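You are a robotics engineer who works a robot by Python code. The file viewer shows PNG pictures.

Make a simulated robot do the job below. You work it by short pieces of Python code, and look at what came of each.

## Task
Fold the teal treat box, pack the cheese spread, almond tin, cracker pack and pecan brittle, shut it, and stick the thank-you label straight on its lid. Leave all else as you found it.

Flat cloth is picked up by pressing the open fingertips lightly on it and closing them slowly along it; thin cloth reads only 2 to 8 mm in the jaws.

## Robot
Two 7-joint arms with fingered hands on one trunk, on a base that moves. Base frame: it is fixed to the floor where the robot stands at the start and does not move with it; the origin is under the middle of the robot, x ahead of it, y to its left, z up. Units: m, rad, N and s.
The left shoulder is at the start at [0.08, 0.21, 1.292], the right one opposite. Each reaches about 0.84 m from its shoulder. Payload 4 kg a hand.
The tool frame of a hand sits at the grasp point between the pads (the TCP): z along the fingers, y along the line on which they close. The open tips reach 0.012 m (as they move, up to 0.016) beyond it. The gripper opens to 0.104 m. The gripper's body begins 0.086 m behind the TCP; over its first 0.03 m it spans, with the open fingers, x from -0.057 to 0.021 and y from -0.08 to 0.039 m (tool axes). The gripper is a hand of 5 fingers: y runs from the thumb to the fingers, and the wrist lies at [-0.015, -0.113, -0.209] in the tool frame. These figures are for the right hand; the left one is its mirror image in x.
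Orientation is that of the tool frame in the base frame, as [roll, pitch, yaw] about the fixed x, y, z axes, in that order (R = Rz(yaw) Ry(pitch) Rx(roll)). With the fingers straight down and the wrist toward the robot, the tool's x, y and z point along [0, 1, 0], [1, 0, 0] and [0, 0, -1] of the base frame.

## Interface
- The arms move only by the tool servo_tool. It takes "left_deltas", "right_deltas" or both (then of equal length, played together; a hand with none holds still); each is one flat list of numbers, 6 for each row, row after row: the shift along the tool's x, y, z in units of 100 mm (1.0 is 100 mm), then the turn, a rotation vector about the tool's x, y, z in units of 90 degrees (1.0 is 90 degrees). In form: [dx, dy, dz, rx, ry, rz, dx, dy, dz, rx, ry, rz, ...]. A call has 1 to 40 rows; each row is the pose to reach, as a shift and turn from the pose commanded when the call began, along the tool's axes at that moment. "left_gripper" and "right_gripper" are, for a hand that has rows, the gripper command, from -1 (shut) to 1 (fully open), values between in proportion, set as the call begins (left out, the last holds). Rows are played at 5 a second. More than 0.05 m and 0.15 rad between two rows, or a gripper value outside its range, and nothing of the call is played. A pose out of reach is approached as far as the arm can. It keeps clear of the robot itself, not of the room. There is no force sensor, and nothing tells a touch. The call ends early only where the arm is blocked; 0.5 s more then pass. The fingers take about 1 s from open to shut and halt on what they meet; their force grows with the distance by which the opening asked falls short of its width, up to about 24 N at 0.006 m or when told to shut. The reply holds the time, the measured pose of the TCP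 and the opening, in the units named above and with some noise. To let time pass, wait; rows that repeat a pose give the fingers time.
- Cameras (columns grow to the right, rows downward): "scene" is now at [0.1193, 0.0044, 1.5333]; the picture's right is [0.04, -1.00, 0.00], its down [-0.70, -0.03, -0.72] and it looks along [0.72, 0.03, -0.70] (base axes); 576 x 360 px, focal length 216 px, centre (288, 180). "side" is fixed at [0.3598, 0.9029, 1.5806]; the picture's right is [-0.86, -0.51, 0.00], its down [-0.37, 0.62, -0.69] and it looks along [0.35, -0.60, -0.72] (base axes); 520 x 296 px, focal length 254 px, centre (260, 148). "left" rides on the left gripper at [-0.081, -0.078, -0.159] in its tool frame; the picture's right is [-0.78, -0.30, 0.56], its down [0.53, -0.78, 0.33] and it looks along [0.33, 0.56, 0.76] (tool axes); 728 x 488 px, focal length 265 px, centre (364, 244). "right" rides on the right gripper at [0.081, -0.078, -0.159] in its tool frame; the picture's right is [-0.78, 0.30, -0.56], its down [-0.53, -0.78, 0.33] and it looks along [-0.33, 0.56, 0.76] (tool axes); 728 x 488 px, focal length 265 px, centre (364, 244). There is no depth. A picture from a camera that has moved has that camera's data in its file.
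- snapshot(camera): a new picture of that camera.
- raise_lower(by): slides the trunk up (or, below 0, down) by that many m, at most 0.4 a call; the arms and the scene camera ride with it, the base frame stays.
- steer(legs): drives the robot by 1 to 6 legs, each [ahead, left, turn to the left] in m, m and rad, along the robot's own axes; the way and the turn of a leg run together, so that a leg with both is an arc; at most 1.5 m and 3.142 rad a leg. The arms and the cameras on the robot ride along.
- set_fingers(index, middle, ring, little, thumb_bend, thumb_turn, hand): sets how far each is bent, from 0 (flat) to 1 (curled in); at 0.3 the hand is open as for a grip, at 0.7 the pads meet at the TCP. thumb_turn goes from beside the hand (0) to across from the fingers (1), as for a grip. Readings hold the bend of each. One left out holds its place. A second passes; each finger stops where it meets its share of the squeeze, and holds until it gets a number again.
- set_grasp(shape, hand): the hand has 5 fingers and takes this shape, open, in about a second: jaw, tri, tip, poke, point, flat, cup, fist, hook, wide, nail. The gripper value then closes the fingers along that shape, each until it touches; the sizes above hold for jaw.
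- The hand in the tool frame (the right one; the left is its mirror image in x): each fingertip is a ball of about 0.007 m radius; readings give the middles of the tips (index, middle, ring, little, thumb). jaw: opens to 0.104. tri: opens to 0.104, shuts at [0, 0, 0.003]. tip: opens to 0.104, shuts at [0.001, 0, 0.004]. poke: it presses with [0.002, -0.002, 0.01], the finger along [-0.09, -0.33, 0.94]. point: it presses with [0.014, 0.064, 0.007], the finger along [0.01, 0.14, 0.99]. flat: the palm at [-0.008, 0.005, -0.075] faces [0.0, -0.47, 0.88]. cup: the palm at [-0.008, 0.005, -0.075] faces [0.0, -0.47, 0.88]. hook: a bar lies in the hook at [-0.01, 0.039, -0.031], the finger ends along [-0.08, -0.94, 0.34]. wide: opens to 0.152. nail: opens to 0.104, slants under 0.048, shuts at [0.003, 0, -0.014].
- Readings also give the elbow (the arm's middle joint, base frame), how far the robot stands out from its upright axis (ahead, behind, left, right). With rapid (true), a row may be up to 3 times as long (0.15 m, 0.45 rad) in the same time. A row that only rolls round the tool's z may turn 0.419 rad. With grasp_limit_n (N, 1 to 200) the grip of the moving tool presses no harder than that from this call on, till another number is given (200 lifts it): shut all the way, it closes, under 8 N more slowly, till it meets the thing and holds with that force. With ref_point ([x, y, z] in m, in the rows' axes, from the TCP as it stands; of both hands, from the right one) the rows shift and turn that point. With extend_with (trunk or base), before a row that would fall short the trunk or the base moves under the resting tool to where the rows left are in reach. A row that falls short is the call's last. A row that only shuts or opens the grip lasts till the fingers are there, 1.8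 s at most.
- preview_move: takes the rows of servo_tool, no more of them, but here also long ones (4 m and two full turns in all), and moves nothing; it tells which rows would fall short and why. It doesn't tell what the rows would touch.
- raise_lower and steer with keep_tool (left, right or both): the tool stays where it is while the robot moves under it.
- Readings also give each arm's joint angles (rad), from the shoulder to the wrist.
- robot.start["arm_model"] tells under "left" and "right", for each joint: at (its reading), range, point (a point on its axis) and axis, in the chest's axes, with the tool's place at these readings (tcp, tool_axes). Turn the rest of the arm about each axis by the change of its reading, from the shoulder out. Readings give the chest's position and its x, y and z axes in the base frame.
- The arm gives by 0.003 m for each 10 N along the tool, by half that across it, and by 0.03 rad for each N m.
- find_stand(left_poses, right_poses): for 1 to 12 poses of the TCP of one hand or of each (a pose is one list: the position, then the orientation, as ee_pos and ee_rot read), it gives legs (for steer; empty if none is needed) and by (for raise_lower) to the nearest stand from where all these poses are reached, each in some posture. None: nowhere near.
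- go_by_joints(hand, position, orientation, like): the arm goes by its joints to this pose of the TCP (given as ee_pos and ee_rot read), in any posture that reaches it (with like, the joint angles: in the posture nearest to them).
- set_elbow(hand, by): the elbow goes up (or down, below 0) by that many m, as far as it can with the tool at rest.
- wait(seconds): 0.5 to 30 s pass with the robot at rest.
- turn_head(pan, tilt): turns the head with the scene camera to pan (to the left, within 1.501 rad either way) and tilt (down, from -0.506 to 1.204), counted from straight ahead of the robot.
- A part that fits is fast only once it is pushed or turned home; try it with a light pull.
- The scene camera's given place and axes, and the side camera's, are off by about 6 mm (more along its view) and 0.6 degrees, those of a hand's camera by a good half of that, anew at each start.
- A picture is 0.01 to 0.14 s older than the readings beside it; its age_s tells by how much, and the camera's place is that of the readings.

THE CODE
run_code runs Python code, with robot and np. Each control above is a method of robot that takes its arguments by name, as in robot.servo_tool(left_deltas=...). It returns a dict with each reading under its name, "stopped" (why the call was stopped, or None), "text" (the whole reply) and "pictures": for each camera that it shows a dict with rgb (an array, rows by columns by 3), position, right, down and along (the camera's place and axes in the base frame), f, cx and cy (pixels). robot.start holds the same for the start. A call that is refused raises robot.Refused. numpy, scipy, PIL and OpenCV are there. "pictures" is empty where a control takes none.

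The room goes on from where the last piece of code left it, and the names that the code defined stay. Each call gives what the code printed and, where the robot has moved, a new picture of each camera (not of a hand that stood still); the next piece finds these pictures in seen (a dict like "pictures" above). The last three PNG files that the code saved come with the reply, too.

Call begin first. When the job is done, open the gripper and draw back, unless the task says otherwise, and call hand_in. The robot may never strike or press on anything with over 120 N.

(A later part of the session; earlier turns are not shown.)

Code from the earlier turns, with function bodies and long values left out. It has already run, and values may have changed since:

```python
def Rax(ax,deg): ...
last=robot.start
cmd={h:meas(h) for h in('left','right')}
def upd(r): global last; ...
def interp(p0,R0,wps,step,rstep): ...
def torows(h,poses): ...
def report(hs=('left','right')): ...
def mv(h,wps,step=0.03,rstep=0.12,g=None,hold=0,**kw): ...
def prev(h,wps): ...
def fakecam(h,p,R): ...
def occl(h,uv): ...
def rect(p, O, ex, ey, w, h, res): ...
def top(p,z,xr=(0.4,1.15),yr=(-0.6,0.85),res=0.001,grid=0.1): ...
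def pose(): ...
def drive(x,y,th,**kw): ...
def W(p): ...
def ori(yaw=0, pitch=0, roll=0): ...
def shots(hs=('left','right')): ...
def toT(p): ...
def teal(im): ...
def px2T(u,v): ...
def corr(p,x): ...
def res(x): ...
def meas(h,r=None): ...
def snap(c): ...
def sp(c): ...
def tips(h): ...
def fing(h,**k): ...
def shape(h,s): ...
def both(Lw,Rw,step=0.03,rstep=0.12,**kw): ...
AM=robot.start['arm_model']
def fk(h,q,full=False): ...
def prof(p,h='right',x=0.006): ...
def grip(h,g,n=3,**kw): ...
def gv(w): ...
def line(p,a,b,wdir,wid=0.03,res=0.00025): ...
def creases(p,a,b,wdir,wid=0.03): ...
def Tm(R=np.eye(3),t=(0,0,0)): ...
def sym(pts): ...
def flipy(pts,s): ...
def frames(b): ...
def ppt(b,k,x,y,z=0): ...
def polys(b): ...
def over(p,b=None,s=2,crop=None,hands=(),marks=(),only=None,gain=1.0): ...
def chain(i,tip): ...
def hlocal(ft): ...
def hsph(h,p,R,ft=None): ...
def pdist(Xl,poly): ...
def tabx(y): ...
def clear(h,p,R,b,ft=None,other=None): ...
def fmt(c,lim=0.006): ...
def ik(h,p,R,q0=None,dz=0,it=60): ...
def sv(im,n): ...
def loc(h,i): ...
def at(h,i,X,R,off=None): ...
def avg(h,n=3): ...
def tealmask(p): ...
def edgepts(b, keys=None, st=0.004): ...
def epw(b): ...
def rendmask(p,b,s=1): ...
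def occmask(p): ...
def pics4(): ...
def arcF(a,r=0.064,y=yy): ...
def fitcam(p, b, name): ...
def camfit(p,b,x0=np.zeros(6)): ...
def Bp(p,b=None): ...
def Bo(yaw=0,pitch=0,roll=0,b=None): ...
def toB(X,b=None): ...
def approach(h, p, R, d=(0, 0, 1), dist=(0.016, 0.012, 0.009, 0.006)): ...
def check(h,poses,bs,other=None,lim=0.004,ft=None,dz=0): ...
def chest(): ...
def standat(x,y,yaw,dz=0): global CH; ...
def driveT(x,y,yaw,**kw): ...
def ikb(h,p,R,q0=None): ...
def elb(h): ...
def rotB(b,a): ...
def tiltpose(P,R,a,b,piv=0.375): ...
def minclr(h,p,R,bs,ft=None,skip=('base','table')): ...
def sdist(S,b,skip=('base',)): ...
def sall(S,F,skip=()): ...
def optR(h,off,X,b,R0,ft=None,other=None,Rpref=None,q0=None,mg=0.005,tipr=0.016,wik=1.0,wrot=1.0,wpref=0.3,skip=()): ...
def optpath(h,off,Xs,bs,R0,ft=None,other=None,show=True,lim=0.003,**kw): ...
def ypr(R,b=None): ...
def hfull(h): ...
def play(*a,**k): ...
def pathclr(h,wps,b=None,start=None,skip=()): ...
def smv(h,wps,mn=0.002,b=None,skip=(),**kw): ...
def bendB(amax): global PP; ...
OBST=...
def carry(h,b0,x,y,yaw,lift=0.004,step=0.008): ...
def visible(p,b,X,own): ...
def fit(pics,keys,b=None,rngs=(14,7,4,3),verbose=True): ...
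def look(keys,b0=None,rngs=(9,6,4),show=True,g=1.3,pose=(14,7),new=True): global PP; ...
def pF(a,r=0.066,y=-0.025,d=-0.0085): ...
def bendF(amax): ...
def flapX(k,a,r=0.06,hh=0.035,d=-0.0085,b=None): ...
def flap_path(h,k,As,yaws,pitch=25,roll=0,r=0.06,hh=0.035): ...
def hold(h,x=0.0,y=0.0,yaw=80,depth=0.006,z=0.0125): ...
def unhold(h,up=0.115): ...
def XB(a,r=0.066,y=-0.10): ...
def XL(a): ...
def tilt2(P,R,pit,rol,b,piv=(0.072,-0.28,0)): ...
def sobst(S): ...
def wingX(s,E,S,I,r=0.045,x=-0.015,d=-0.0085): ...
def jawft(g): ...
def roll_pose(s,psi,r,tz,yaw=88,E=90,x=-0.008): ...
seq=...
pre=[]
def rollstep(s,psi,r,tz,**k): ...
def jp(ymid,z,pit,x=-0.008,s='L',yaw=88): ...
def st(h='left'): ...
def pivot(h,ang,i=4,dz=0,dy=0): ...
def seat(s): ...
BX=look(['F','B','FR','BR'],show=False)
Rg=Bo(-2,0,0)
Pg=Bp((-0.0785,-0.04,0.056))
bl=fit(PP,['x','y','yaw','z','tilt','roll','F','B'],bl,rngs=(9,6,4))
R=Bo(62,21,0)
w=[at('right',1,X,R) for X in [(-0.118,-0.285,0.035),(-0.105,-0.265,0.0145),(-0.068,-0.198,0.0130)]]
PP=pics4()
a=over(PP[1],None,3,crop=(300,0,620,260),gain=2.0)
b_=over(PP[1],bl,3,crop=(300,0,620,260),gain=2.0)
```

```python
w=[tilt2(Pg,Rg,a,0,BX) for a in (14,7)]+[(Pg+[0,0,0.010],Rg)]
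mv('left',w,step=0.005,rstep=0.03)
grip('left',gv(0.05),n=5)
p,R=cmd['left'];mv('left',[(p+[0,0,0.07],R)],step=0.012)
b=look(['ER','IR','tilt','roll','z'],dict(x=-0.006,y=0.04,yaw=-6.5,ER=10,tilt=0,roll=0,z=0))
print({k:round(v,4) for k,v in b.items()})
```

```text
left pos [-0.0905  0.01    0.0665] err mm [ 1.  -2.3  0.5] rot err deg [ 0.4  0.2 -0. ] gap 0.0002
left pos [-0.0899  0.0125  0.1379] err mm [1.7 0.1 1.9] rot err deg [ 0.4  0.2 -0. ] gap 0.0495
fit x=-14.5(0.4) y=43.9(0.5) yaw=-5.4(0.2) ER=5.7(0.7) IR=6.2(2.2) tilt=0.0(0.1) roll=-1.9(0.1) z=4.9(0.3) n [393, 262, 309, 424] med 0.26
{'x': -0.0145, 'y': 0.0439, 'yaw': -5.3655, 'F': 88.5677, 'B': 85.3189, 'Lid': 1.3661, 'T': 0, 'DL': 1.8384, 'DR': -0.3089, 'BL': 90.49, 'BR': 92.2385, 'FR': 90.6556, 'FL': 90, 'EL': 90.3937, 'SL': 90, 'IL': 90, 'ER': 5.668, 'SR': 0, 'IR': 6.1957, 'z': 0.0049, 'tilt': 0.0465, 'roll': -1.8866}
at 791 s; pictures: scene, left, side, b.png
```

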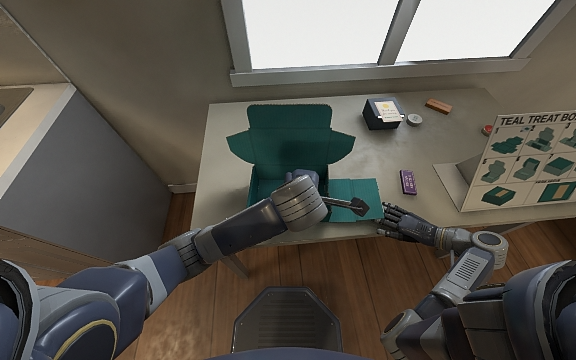

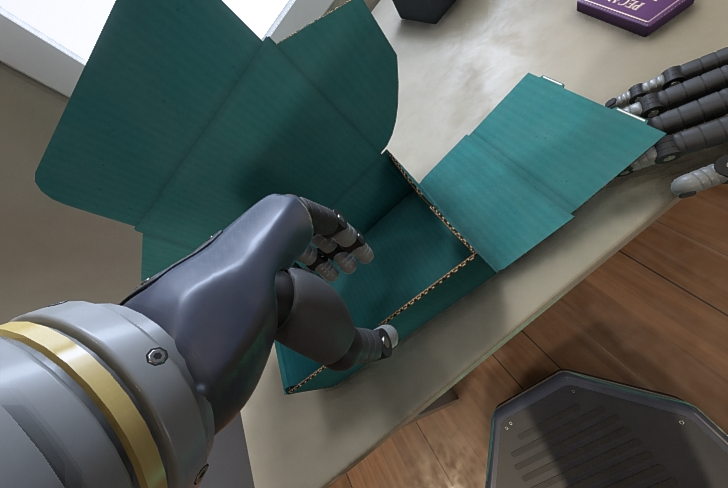

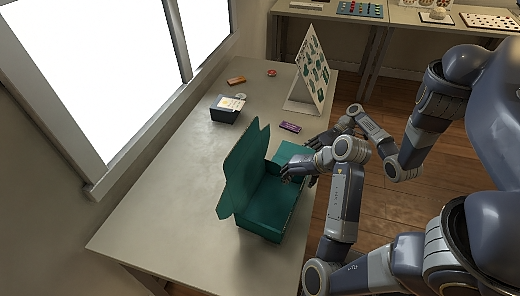

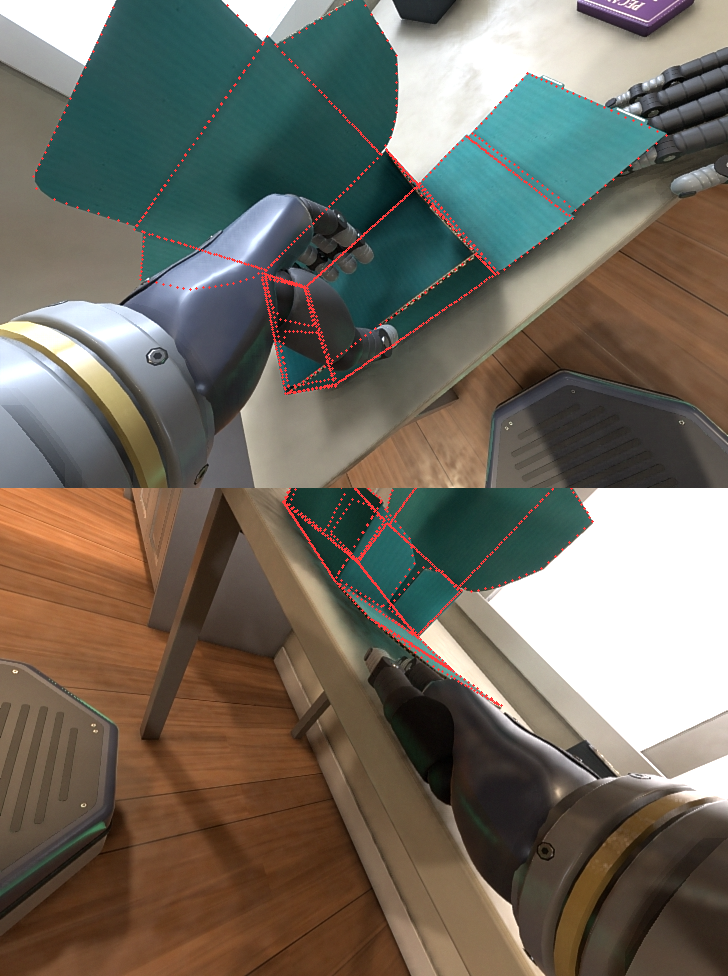

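```python
BX=dict(b,z=0,roll=0,tilt=0,ER=9,IR=6)
p,R=cmd['left'];mv('left',[(p+[0,0,0.015],R)],quiet=True)
shape('left','tri')
print(np.array(last['left_fingertips']).round(3))
R=Bo(-80,0,0);P=Bp((0,0.035,0.0125))
print(pathclr('left',[(P+[0,0,0.135],R),(P+[0,0,0.025],R)],dict(b)))
prev('left',[(P+[0,0,0.135],R),(P+[0,0,0.0],R)])
for n in ['seq','pre','steps','plan']:
    if n in globals(): print(n,globals()[n] if n=='seq' else '')
```

```text
[[-0.008  0.058  0.003]
 [ 0.009  0.058  0.004]
 [ 0.025 -0.007 -0.054]
 [ 0.037 -0.009 -0.058]
 [-0.001 -0.059  0.002]]
(np.float64(0.007759819738896909), (35, 36, 'thumb2', 'box'), np.float64(0.21852297592042114))
every row is in reach
left fingertips at the last pose, as now bent (base frame): [[0.57, 0.456, 0.81], [0.588, 0.46, 0.809], [0.585, 0.528, 0.867], [0.595, 0.533, 0.872], [0.547, 0.571, 0.811]]
seq [(0, 0.055, 0.04), (15, 0.055, 0.036), (30, 0.055, 0.032), (45, 0.054, 0.03), (60, 0.053, 0.028), (72, 0.053, 0.027), (82, 0.053, 0.026), (90, 0.053, 0.026)]
pre
at 792 s; pictures: scene, right, left, side
```

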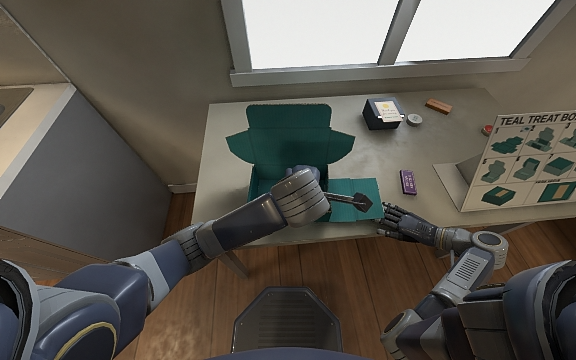

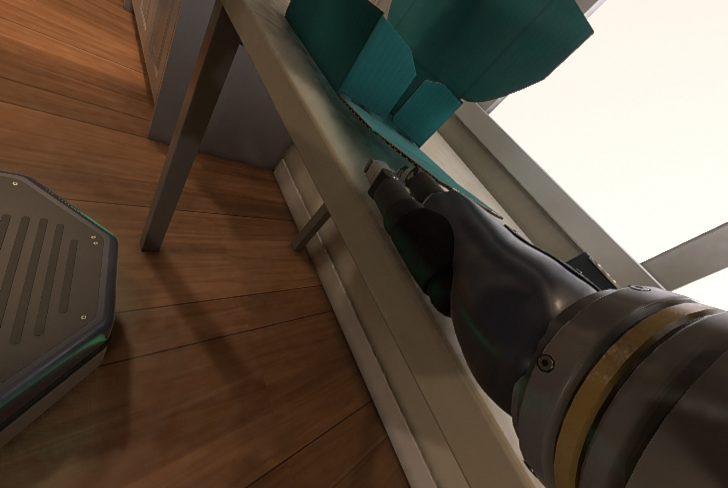

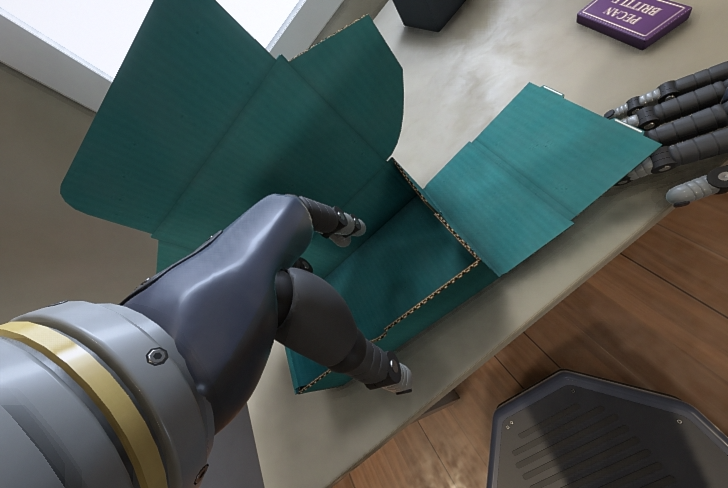

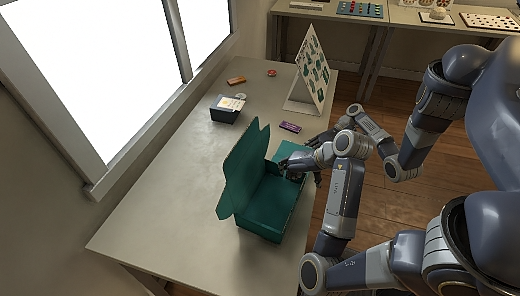

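```python
R=Bo(-80,0,0);P=Bp((0,0.033,0.0125))
smv('left',[(P+[0,0,0.135],R)],step=0.02,quiet=True)
hold('left',x=0,y=0.033,yaw=80)
b=look(['ER','IR'])
BX=dict(b)
path=[(16,0,0,0.045,23,68),(26,0,0,0.045,26,72),(36,1,1,0.045,29,76),(46,2,2,0.045,32,80),(56,3,3,0.045,34,83),(66,4,4,0.045,35,85),(76,5,6,0.048,33,85),(85,6,7,0.05,28,85),(90,10,10,0.05,24,85),(90,18,18,0.05,18,85),(90,26,26,0.05,12,85),(90,34,34,0.05,6,85),(90,42,42,0.05,0,85),(90,50,50,0.05,-4,85),(90,56,56,0.05,-6,85)]
PS=[];BS=[]
for E,S,I,r,pit,yaw in path:
    X,bb=wingX('R',E,S,I,r);PS.append(at('right',1,X,Bo(yaw,pit,0)));BS.append(bb)
check('right',PS,BS,other=hfull('left'))
```

```text
left bias mm [ 0.8 -2.   2. ] sd [0.5 0.3 0.2]
left pos [-0.0109  0.0754  0.0114] err mm [ 0.5 -1.3  4.9] rot err deg [-1.3 -0.7  0.1] gap 0.0972
fit x=-13.5(0.2) y=44.6(0.2) yaw=-5.4(0.1) ER=11.4(0.6) IR=6.1(1.5) n [341, 275, 450, 311] med 0.53
  [-0.058 -0.327 -0.027] ik 0.000/0.22 IR/index3:-8 IR/index2:-4 IR/middle2:-4 IR/ring3:-4 IR/ring2:-4 IR/middle3:-2
  [-0.052 -0.32  -0.01 ] ik 0.000/0.26 IR/index2:-7 IR/index3:-7 IR/middle3:0 IR/middle2:2 IR/ring3:3 IR/ring2:3
  [-0.045 -0.308  0.008] ik 0.000/0.31 IR/index3:-0 IR/middle3:0 IR/index2:0
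  [-0.039 -0.291  0.023] ik 0.000/0.30 IR/middle3:0 IR/index3:4
  [-0.035 -0.272  0.036] ik 0.000/0.30 IR/middle3:0
  [-0.032 -0.25   0.047] ik 0.000/0.31 IR/middle3:0
  [-0.032 -0.229  0.061] ik 0.000/0.36 IR/middle3:0
  [-0.033 -0.212  0.073] ik 0.000/0.42 IR/middle3:0
  [-0.033 -0.197  0.079] ik 0.000/0.47 IR/middle3:0
  [-0.034 -0.189  0.084] ik 0.000/0.51 IR/middle3:0
  [-0.034 -0.18   0.086] ik 0.000/0.55 IR/middle3:0
  [-0.034 -0.174  0.085] ik 0.000/0.60 IR/middle3:0
  [-0.034 -0.17   0.082] ik 0.000/0.64 IR/middle3:0
  [-0.034 -0.168  0.075] ik 0.000/0.65 IR/middle3:0
  [-0.034 -0.169  0.068] ik 0.000/0.66 IR/middle3:0 other middle1/middle3:37
at 801 s; pictures: scene, left, side, b.png
```

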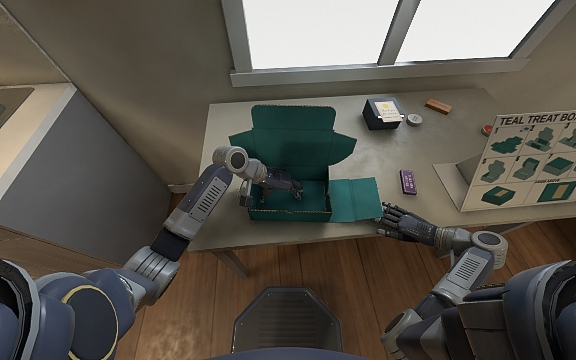

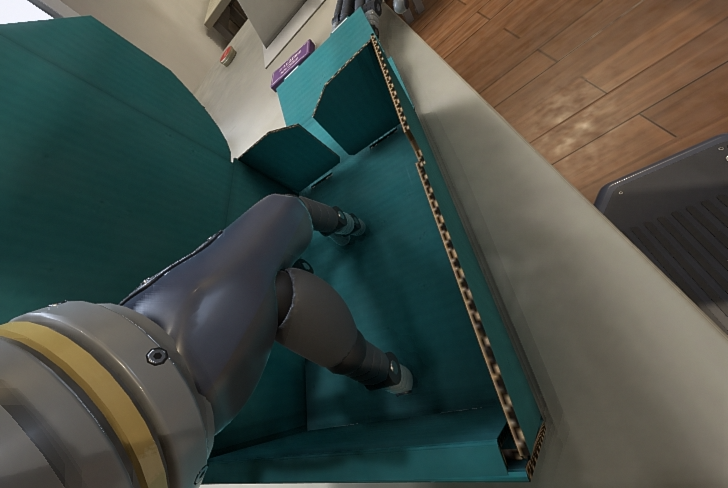

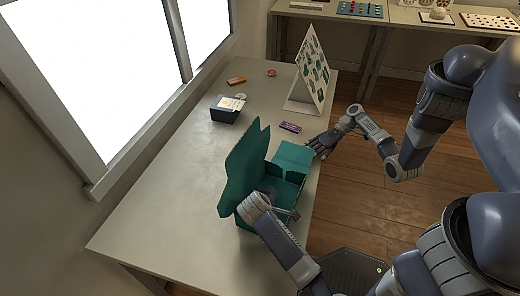

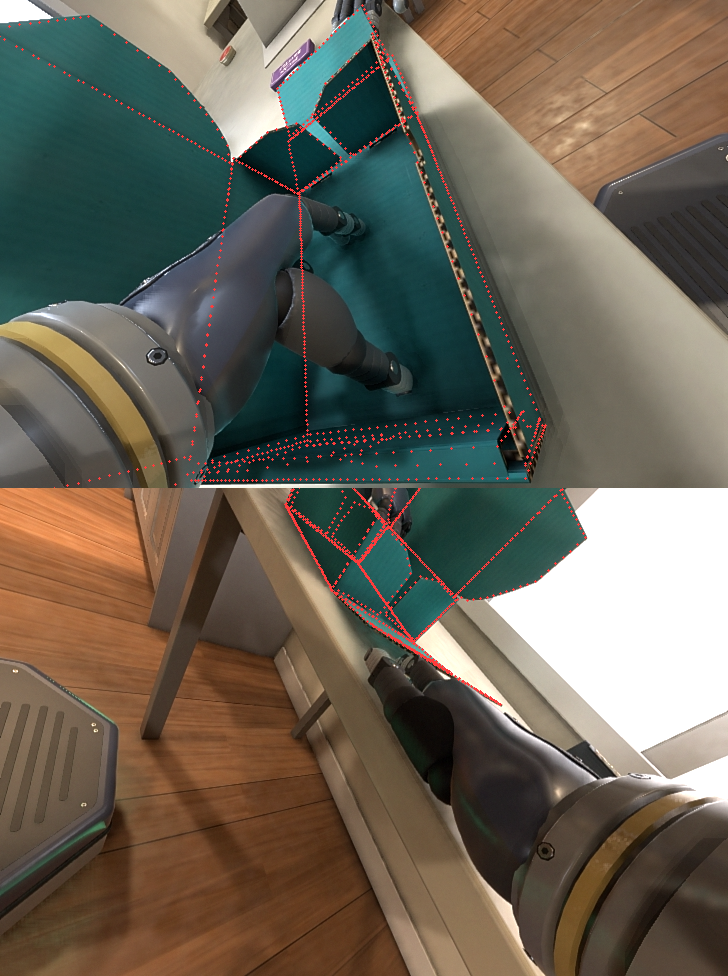

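```python
print([round(float(sobst(hsph('right',*P_)[0]).min()),3) for P_ in PS])
print(toB(tips('right')).round(3))
prev('right',PS[:12])
if min(sobst(hsph('right',*P_)[0]).min() for P_ in PS)>0.006:
    mv('right',PS[:6],step=0.008,rstep=0.06)
    b=look(['ER','SR','IR'],dict(ER=64,SR=5,IR=5))
```

```text
[0.021, 0.007, -0.006, -0.008, 0.004, 0.023, 0.047, 0.075, 0.098, 0.123, 0.115, 0.104, 0.091, 0.076, 0.065]
[[-0.056 -0.243  0.015]
 [-0.031 -0.246  0.008]
 [-0.018 -0.266  0.013]
 [-0.011 -0.299  0.018]
 [-0.105 -0.266  0.02 ]]
every row is in reach
right fingertips at the last pose, as now bent (base frame): [[0.537, 0.398, 0.92], [0.559, 0.404, 0.91], [0.582, 0.4, 0.919], [0.605, 0.378, 0.93], [0.509, 0.355, 0.938]]
at 803 s; pictures: scene, right, side
```

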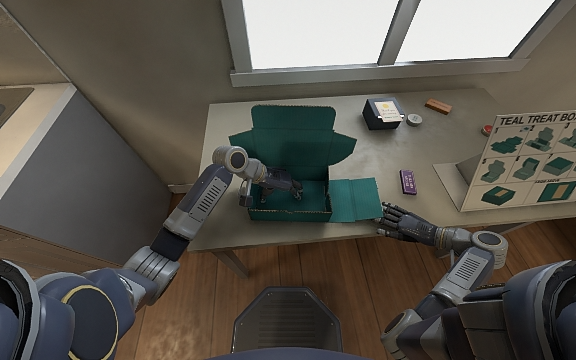

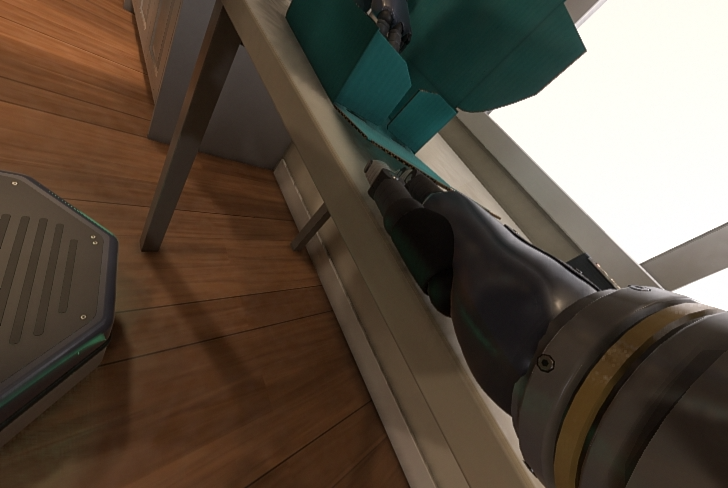

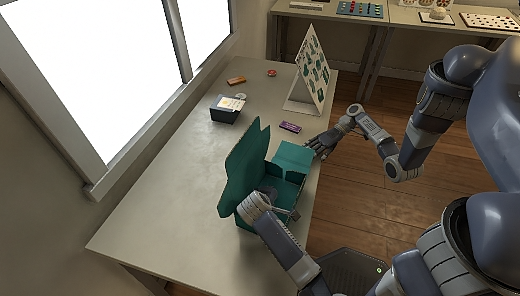

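```python
for P_ in PS[1:5]:
    S,N=hsph('right',*P_);d=sobst(S);print(N[d.argmin()],S[d.argmin()].round(3))
path=[(16,0,0,0.045,23,62),(26,0,0,0.045,26,64),(36,1,1,0.045,29,65),(46,2,2,0.045,32,67),(56,3,3,0.045,34,71),(66,4,4,0.045,35,77),(76,5,6,0.048,33,83),(85,6,7,0.05,28,85),(90,10,10,0.05,24,85),(90,18,18,0.05,18,85),(90,26,26,0.05,12,85),(90,34,34,0.05,6,85),(90,42,42,0.05,0,85),(90,50,50,0.05,-4,85),(90,56,56,0.05,-6,85)]
PS=[];BS=[]
for E,S,I,r,pit,yaw in path:
    X,bb=wingX('R',E,S,I,r);PS.append(at('right',1,X,Bo(yaw,pit,0)));BS.append(bb)
check('right',PS[:8],BS,other=hfull('left'))
print([round(float(sobst(hsph('right',*P_)[0]).min()),3) for P_ in PS])
```

```text
wrist [-0.158 -0.452  0.129  0.048]
wrist [-0.14  -0.452  0.136  0.048]
wrist [-0.12  -0.445  0.14   0.048]
wrist [-0.104 -0.432  0.146  0.048]
  [-0.066 -0.322 -0.027] ik 0.000/0.20 IR/index3:-7 IR/middle2:-4 IR/index2:-4 IR/ring3:-3 IR/ring2:-3 IR/middle3:-3 IR/middle1:2
  [-0.062 -0.314 -0.01 ] ik 0.000/0.16 IR/index2:-9 IR/index3:-9 IR/middle3:0 IR/middle2:1 IR/ring3:4 IR/ring2:4
  [-0.06  -0.301  0.008] ik 0.000/0.14 IR/index3:-3 IR/index2:-3 IR/middle3:0
  [-0.056 -0.284  0.023] ik 0.000/0.14 IR/index3:-1 IR/middle3:0 IR/index2:4
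  [-0.05  -0.266  0.036] ik 0.000/0.17 IR/middle3:0 IR/index3:2
  [-0.042 -0.247  0.047] ik 0.000/0.26 IR/middle3:0
  [-0.035 -0.228  0.061] ik 0.000/0.35 IR/middle3:0
  [-0.033 -0.212  0.073] ik 0.000/0.41 IR/middle3:0
[0.021, 0.043, 0.046, 0.044, 0.038, 0.035, 0.05, 0.075, 0.098, 0.123, 0.115, 0.104, 0.091, 0.076, 0.065]
at 803 s; pictures: none, as the robot has not moved
```

```python
mv('right',PS[:6],step=0.008,rstep=0.06)
b=look(['ER','SR','IR'],dict(ER=64,SR=5,IR=5))
```

```text
right pos [-0.0786 -0.198   0.0473] err mm [ 0.1 -0.8  0.4] rot err deg [-0.2 -0.1 -0.3] gap 0.0
fit x=-12.5(0.2) y=43.6(0.2) yaw=-5.3(0.1) ER=65.3(1.5) SR=5.9(18.3) IR=7.1(18.4) n [345, 448, 444, 296] med 0.45
at 811 s; pictures: scene, right, side, b.png
```

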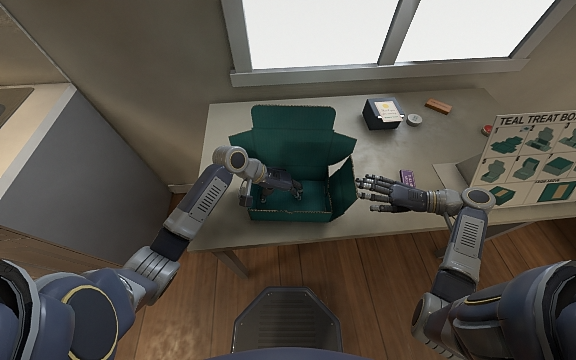

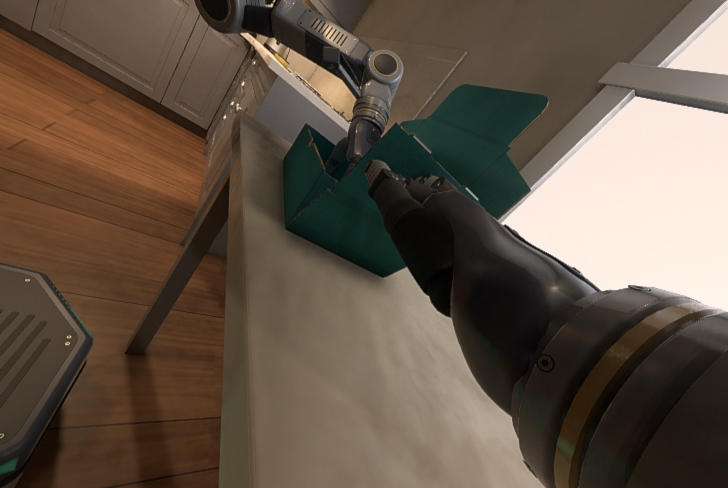

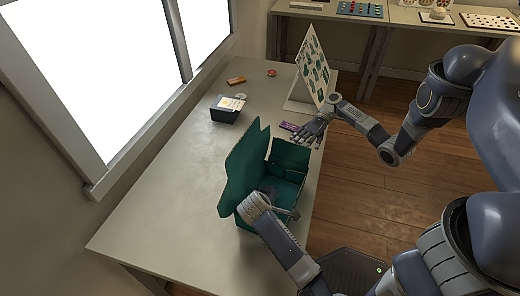

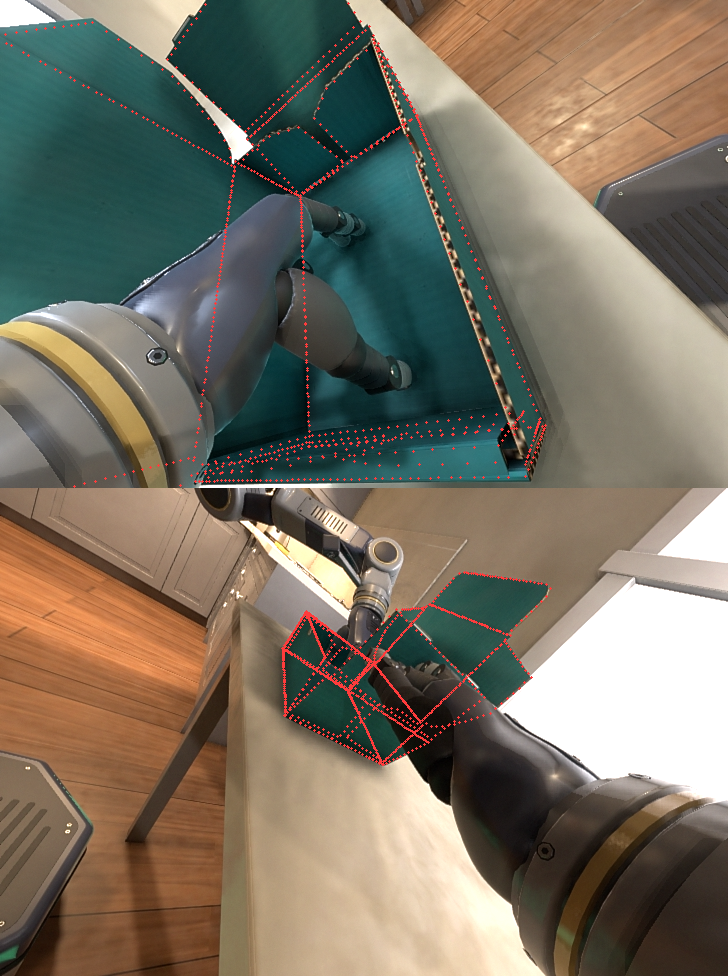

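```python
BX=dict(BX,x=b['x'],y=b['y'],yaw=b['yaw'])
PS=[];BS=[]
for E,S,I,r,pit,yaw in path:
    X,bb=wingX('R',E,S,I,r);PS.append(at('right',1,X,Bo(yaw,pit,0)));BS.append(bb)
mv('right',PS[6:11],step=0.006,rstep=0.05)
b=look(['ER','SR','IR'],dict(ER=89,SR=26,IR=26))
```

```text
right pos [-0.0638 -0.1357  0.0759] err mm [-0.4 -1.2  1.2] rot err deg [ 0.4 -0.1  0.2] gap 0.0
fit x=-12.2(0.2) y=43.3(0.2) yaw=-5.3(0.1) ER=89.1(1.3) SR=55.9(15.6) IR=-1.2(15.9) n [318, 444, 414, 318] med 0.52
at 817 s; pictures: scene, right, side, b.png
```

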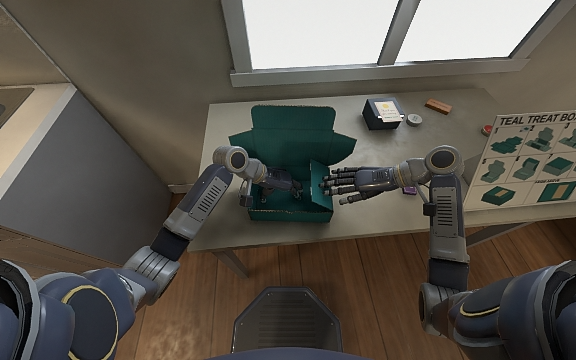

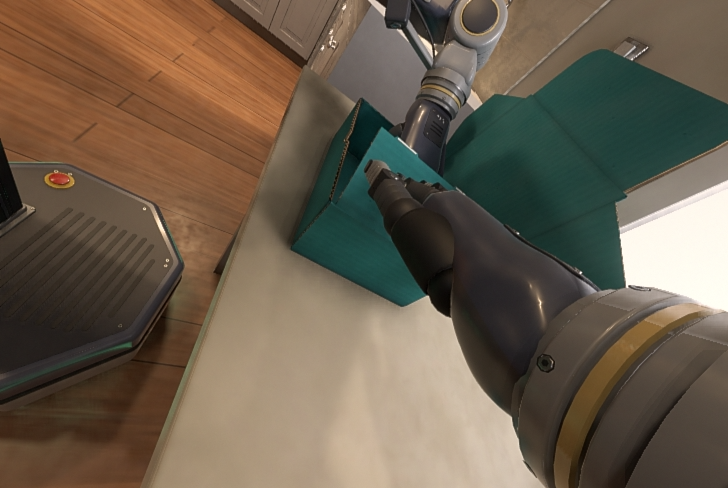

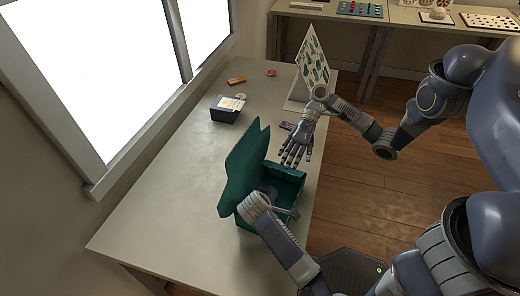

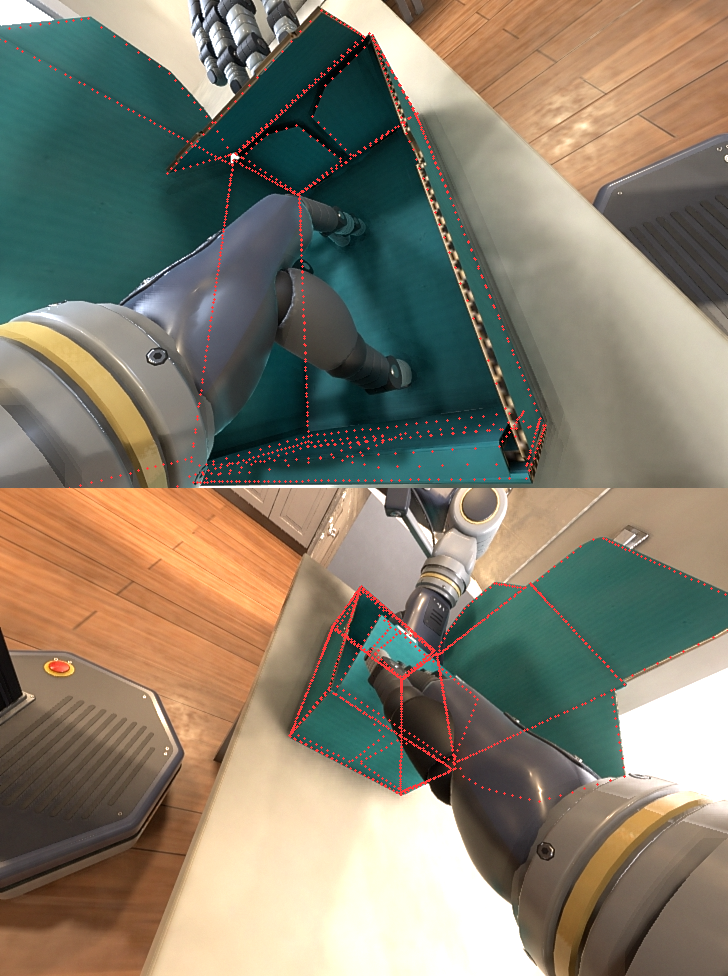

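```python
for bb in BS[11:]:
    print(fmt({k:v for k,v in clear('left',*meas('left'),bb).items() if k[0]=='IR'},0.012))
mn=min([v for bb in BS[11:] for k,v in clear('left',*meas('left'),bb).items() if k[0]=='IR']+[0.012])
print(mn)
if mn>0.004:
    mv('right',PS[11:],step=0.005,rstep=0.05)
    b=look(['ER','SR','IR'],dict(ER=90,SR=56,IR=56))
```

```text
IR/middle1:11 IR/middle2:12
IR/middle1:8 IR/middle2:8
0.008273717871337991
right pos [-0.0637 -0.1253  0.0593] err mm [-0.3  1.2  1.7] rot err deg [ 0.5  0.1 -0. ] gap 0.0
fit x=-12.7(0.2) y=43.5(0.2) yaw=-5.3(0.1) ER=90.3(1.9) SR=69.8(11.4) IR=46.8(9.3) n [322, 308, 401, 275] med 0.48
at 821 s; pictures: scene, right, side, b.png
```

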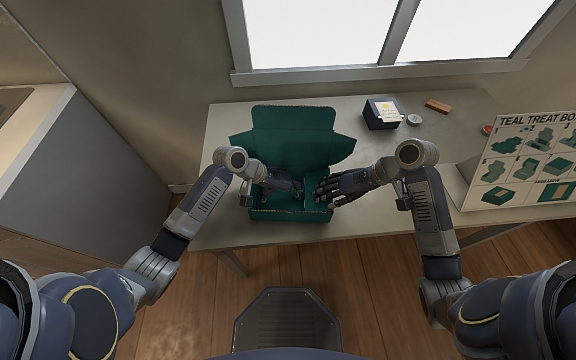

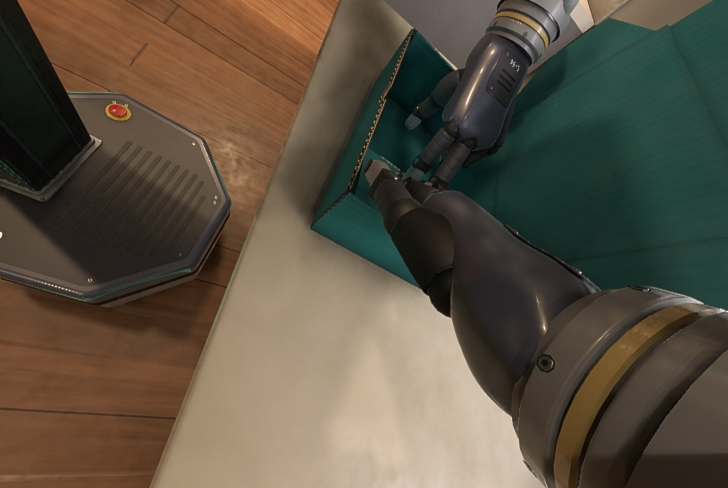

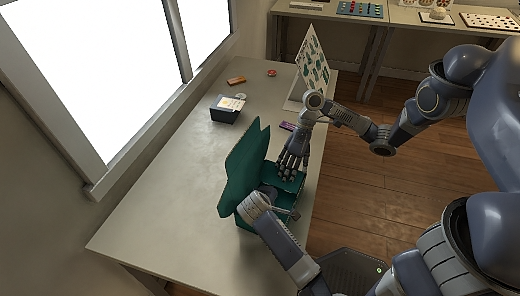

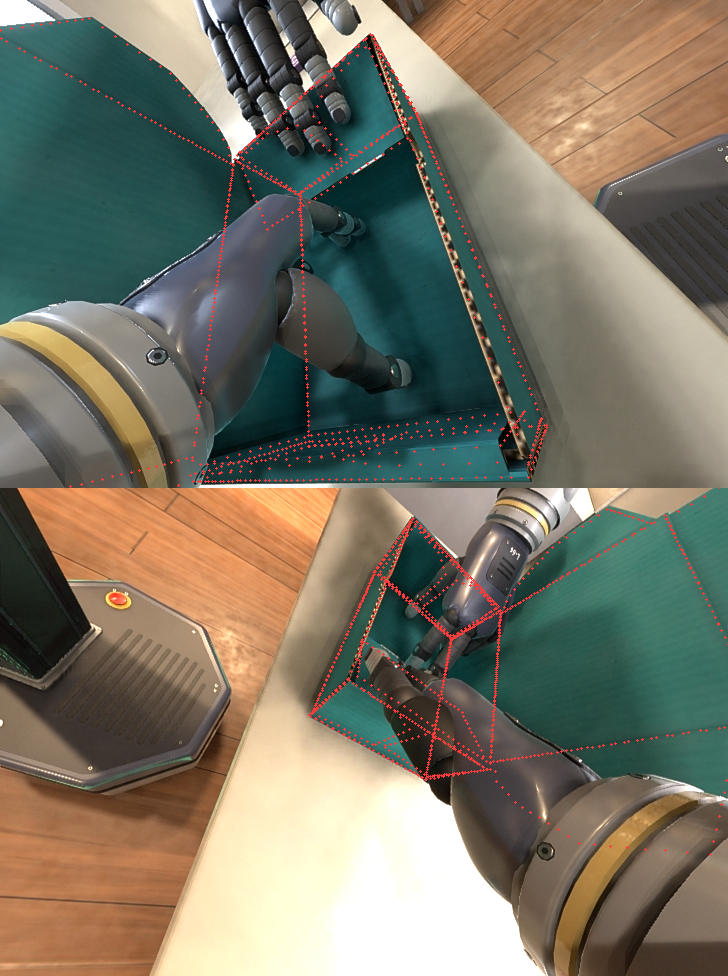

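```python
back=[(88,49,49,0.05,-4,85),(82,43,43,0.05,0,85),(75,37,37,0.05,5,85),(66,30,30,0.05,10,83),(58,20,20,0.05,14,80)]
P2=[at('right',1,wingX('R',E,S,I,r)[0],Bo(yaw,pit,0)) for E,S,I,r,pit,yaw in back]
print([round(float(sobst(hsph('right',*P_)[0]).min()),3) for P_ in P2])
mv('right',P2,step=0.006,rstep=0.05)
p,R=cmd['right'];mv('right',[(p+[0,0,0.05],R)],step=0.015)
b=look(['ER','SR','IR'],dict(ER=65,SR=36,IR=36))
for k in pre: print(toB(k[0]).round(4),ypr(k[1]))
```

```text
[0.08, 0.095, 0.108, 0.108, 0.067]
right pos [-0.0796 -0.2113  0.0812] err mm [-0.6 -0.8  0.4] rot err deg [ 0.1 -0.1  0.1] gap 0.0
right pos [-0.0798 -0.2114  0.1309] err mm [-0.8 -1.   0.1] rot err deg [-0.  -0.1  0.1] gap 0.0
fit x=-12.5(0.2) y=44.1(0.3) yaw=-5.3(0.1) ER=66.6(1.2) SR=59.2(13.1) IR=17.1(13.7) n [295, 458, 464, 371] med 0.42
[0.0118 0.1683 0.1146] [-95, 37, 0]
[0.0101 0.1541 0.0992] [-95, 37, 0]
[0.0074 0.1316 0.0948] [-95, 37, 0]
[0.0048 0.1099 0.085 ] [-95, 37, 0]
at 829 s; pictures: scene, right, side, b.png
```

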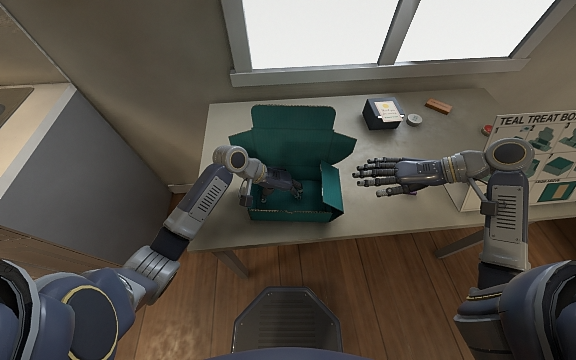

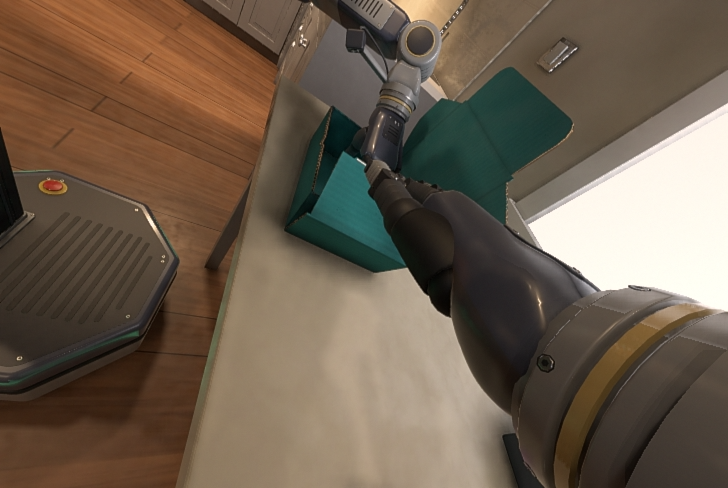

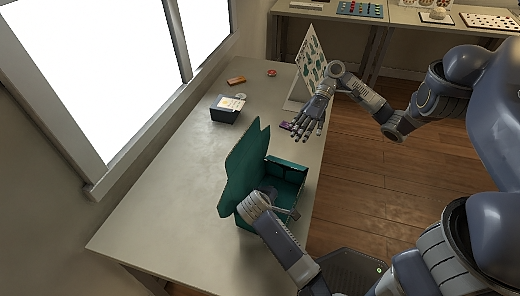

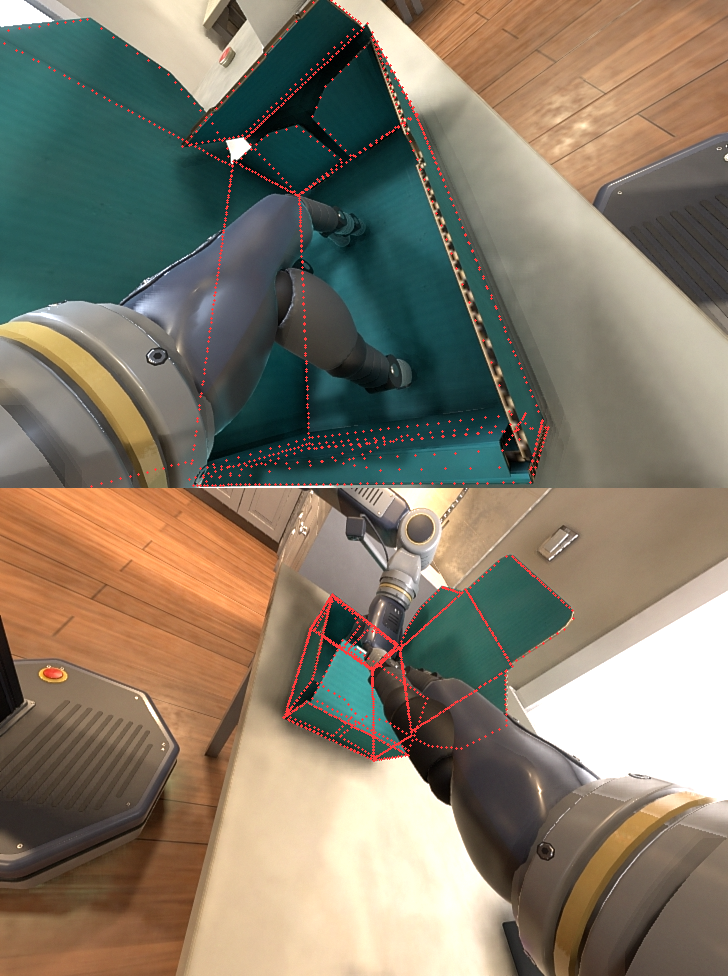

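```python
BX=dict(b)
shape('right','jaw');grip('right',gv(0.072),n=4,grasp_limit_n=22)
P0,g0,pit0,bb0=roll_pose('R',0,0.055,0.04)
print(toB(P0[0]).round(4),ypr(P0[1]),g0)
Rz=Rax([0,0,1],BX['yaw'])
preR=[(P0[0]+Rz@np.array([0,-dy,dz]),P0[1]) for dy,dz in [(0.0584,0.0296),(0.0442,0.0142),(0.0217,0.0098),(0,0)]]
bs=[BX,BX,dict(BX,ER=79,SR=48,IR=33),bb0]
check('right',preR,bs,other=hfull('left'),lim=0.006)
print([round(float(sobst(hsph('right',*P_)[0]).min()),3) for P_ in preR])
for psi,r,tz in seq[:6]:
    P_,g,pit,bb=roll_pose('R',psi,r,tz)
    print(psi,'g %.3f pit %.0f'%(g,pit),end='');check('right',[P_],[bb],other=hfull('left'),ft=jawft(g))
print(pathclr('right',[(preR[0][0]+[0,0,0.03],P0[1]),preR[0]]))
```

```text
[-0.0081 -0.096   0.0686] [88, 37, 0] 0.0717256831722977
  [-0.008 -0.154  0.098] ik 0.000/0.42 
  [-0.008 -0.14   0.083] ik 0.000/0.45 IR/ring3:-8 IR/index3:-7 IR/middle3:-5 IR/middle2:2 IR/index2:4
  [-0.008 -0.118  0.078] ik 0.000/0.50 IR/index3:-8 IR/middle3:-8 IR/ring3:-4
  [-0.008 -0.096  0.069] ik 0.000/0.55 ER/thumb3:-0 IR/index3:-0 IR/middle3:1 FR/thumb3:3 IR/ring3:4 other middle1/middle3:34
[0.062, 0.046, 0.042, 0.032]
0 g 0.072 pit 37  [-0.008 -0.096  0.069] ik 0.000/0.50 IR/index3:-0 IR/middle3:0 ER/thumb3:1 IR/ring3:4 other middle1/middle3:34
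15 g 0.066 pit 31  [-0.008 -0.095  0.059] ik 0.000/0.55 IR/index3:-0 IR/middle3:0 ER/thumb3:1 IR/ring3:3 other middle1/middle3:25
30 g 0.059 pit 25  [-0.008 -0.097  0.05 ] ik 0.000/0.58 IR/index3:-1 IR/middle3:-0 ER/thumb3:0 IR/ring3:3 FR/thumb3:4 other middle1/middle3:23
45 g 0.048 pit 18  [-0.008 -0.1    0.043] ik 0.000/0.61 IR/index3:-1 IR/middle3:-0 ER/thumb3:0 IR/ring3:2 FR/thumb3:4 other middle1/middle2:22
60 g 0.036 pit 13  [-0.008 -0.105  0.037] ik 0.000/0.64 IR/index3:-1 IR/middle3:-0 ER/thumb3:-0 IR/ring3:2 FR/thumb3:4 other middle1/middle2:28
72 g 0.026 pit 8  [-0.008 -0.109  0.033] ik 0.000/0.65 IR/index3:-1 IR/middle3:-1 ER/thumb3:-0 IR/ring3:2 FR/thumb3:3 other middle1/middle2:32
(np.float64(0.007692993741134563), (17, 18, 'index3', 'box'), np.float64(0.09824087274046542))
at 834 s; pictures: scene, right, side
```

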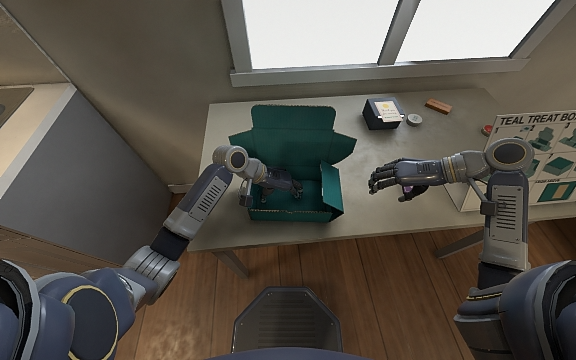

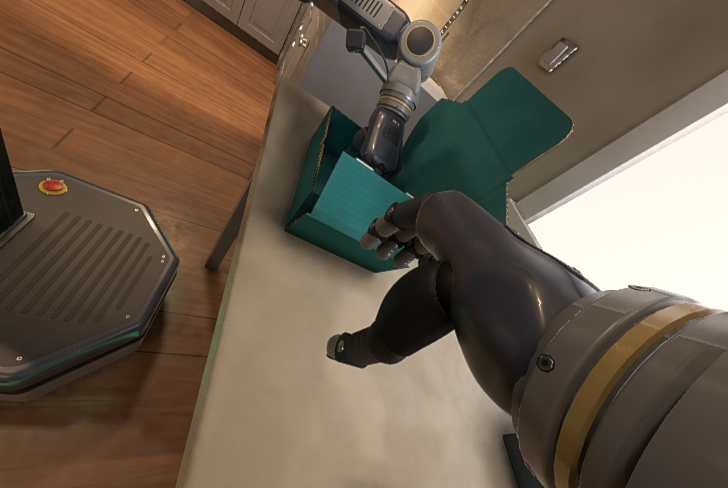

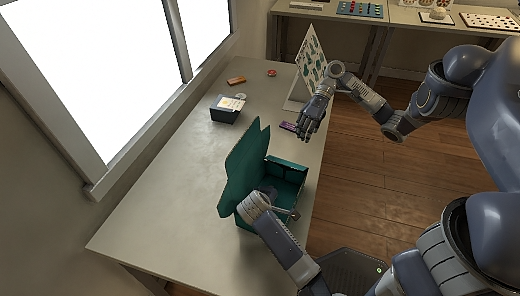

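```python
smv('right',[(preR[0][0]+[0,0,0.03],P0[1])],step=0.02,quiet=True)
approach('right',preR[0][0],P0[1],dist=(0.02,0.014,0.008))
mv('right',preR,step=0.005)
for psi,r,tz in seq[:6]:
    bb=rollstep('R',psi,r,tz)
PP=pics4()
sv(np.vstack([over(PP[0],bb,1,gain=1.5,only=['ER','SR','IR']),over(PP[1],bb,1,gain=1.5,only=['ER','SR','IR'])]),'b.png')
```

```text
right bias mm [ 0.6 -1.3 -0.9] sd [0.4 0.3 0.9]
right pos [-0.0302 -0.0517  0.0692] err mm [-0.9 -1.   0.6] rot err deg [ 0.1  0.  -0.2] gap 0.073
0 g 0.072 0.0684 err [-1.4  0.2  0.5] mid [ 0.002 -0.062  0.09 ] thumb [-0.011 -0.13   0.04 ]
15 g 0.066 0.0648 err [-1.   0.1  1.7] mid [ 0.003 -0.06   0.078] thumb [-0.011 -0.128  0.038]
30 g 0.059 0.0556 err [-0.8 -0.4  1.9] mid [ 0.004 -0.065  0.062] thumb [-0.009 -0.13   0.034]
45 g 0.048 0.0458 err [-0.6  0.1  3.1] mid [ 0.003 -0.072  0.052] thumb [-0.009 -0.128  0.033]
60 g 0.036 0.0369 err [-0.4  0.   1.9] mid [ 0.004 -0.082  0.041] thumb [-0.009 -0.128  0.031]
72 g 0.026 0.025 err [-1.3 -1.7  3.1] mid [ 0.002 -0.093  0.036] thumb [-0.01  -0.13   0.032]
at 851 s; pictures: scene, right, side, b.png
```

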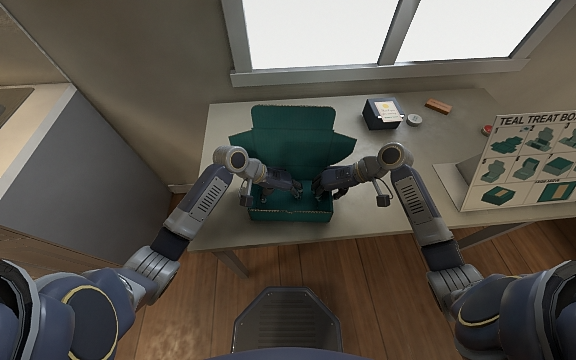

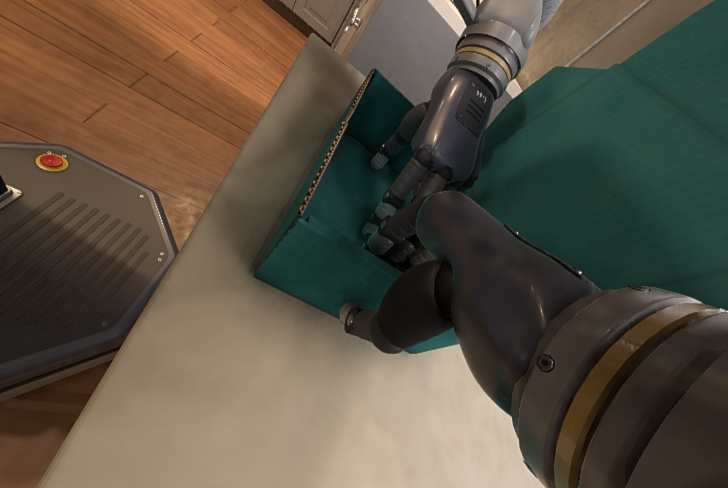

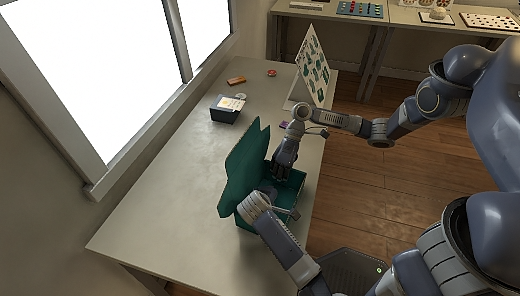

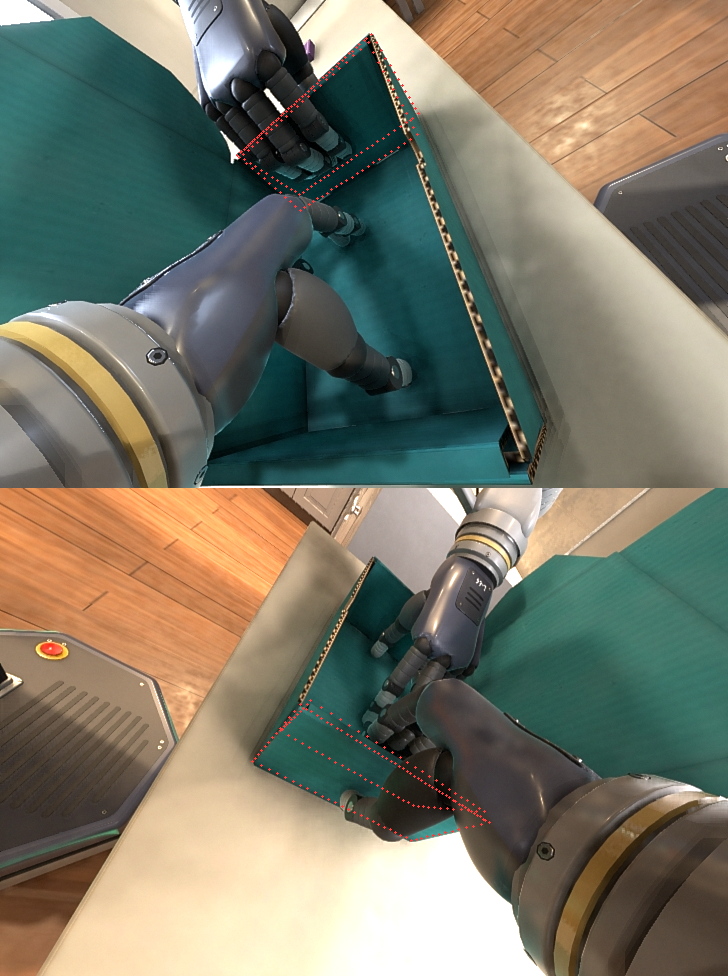

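```python
mv('right',[jp(0.107,0.030,3,s='R')],step=0.003,g=gv(0.036),hold=2,quiet=True);st('right')
mv('right',[jp(0.105,0.0175,2,s='R')],step=0.003,hold=1,quiet=True);st('right')
mv('right',[jp(0.109,0.0175,2,s='R')],step=0.001,g=-1,hold=4,quiet=True,grasp_limit_n=200);st('right')
PP=pics4()
sv(np.vstack([over(PP[0],None,2,crop=(180,0,480,260),gain=2.0)]),'b.png')
```

```text
gap 0.0345 err [-1.5  0.7  2.3] idx [-0.0151 -0.0803  0.0294] mid [ 0.003  -0.0813  0.03  ] thumb [-0.0097 -0.1334  0.028 ]
gap 0.0348 err [ 0.1 -0.6  0.9] idx [-0.0135 -0.0795  0.0151] mid [ 0.0047 -0.0804  0.0157] thumb [-0.0079 -0.1325  0.0145]
gap 0.0227 err [-0.6 -1.7 -0.3] idx [-0.013  -0.0947  0.0148] mid [ 0.0033 -0.093   0.0149] thumb [-0.0088 -0.1291  0.0143]
at 858 s; pictures: scene, right, side, b.png
```

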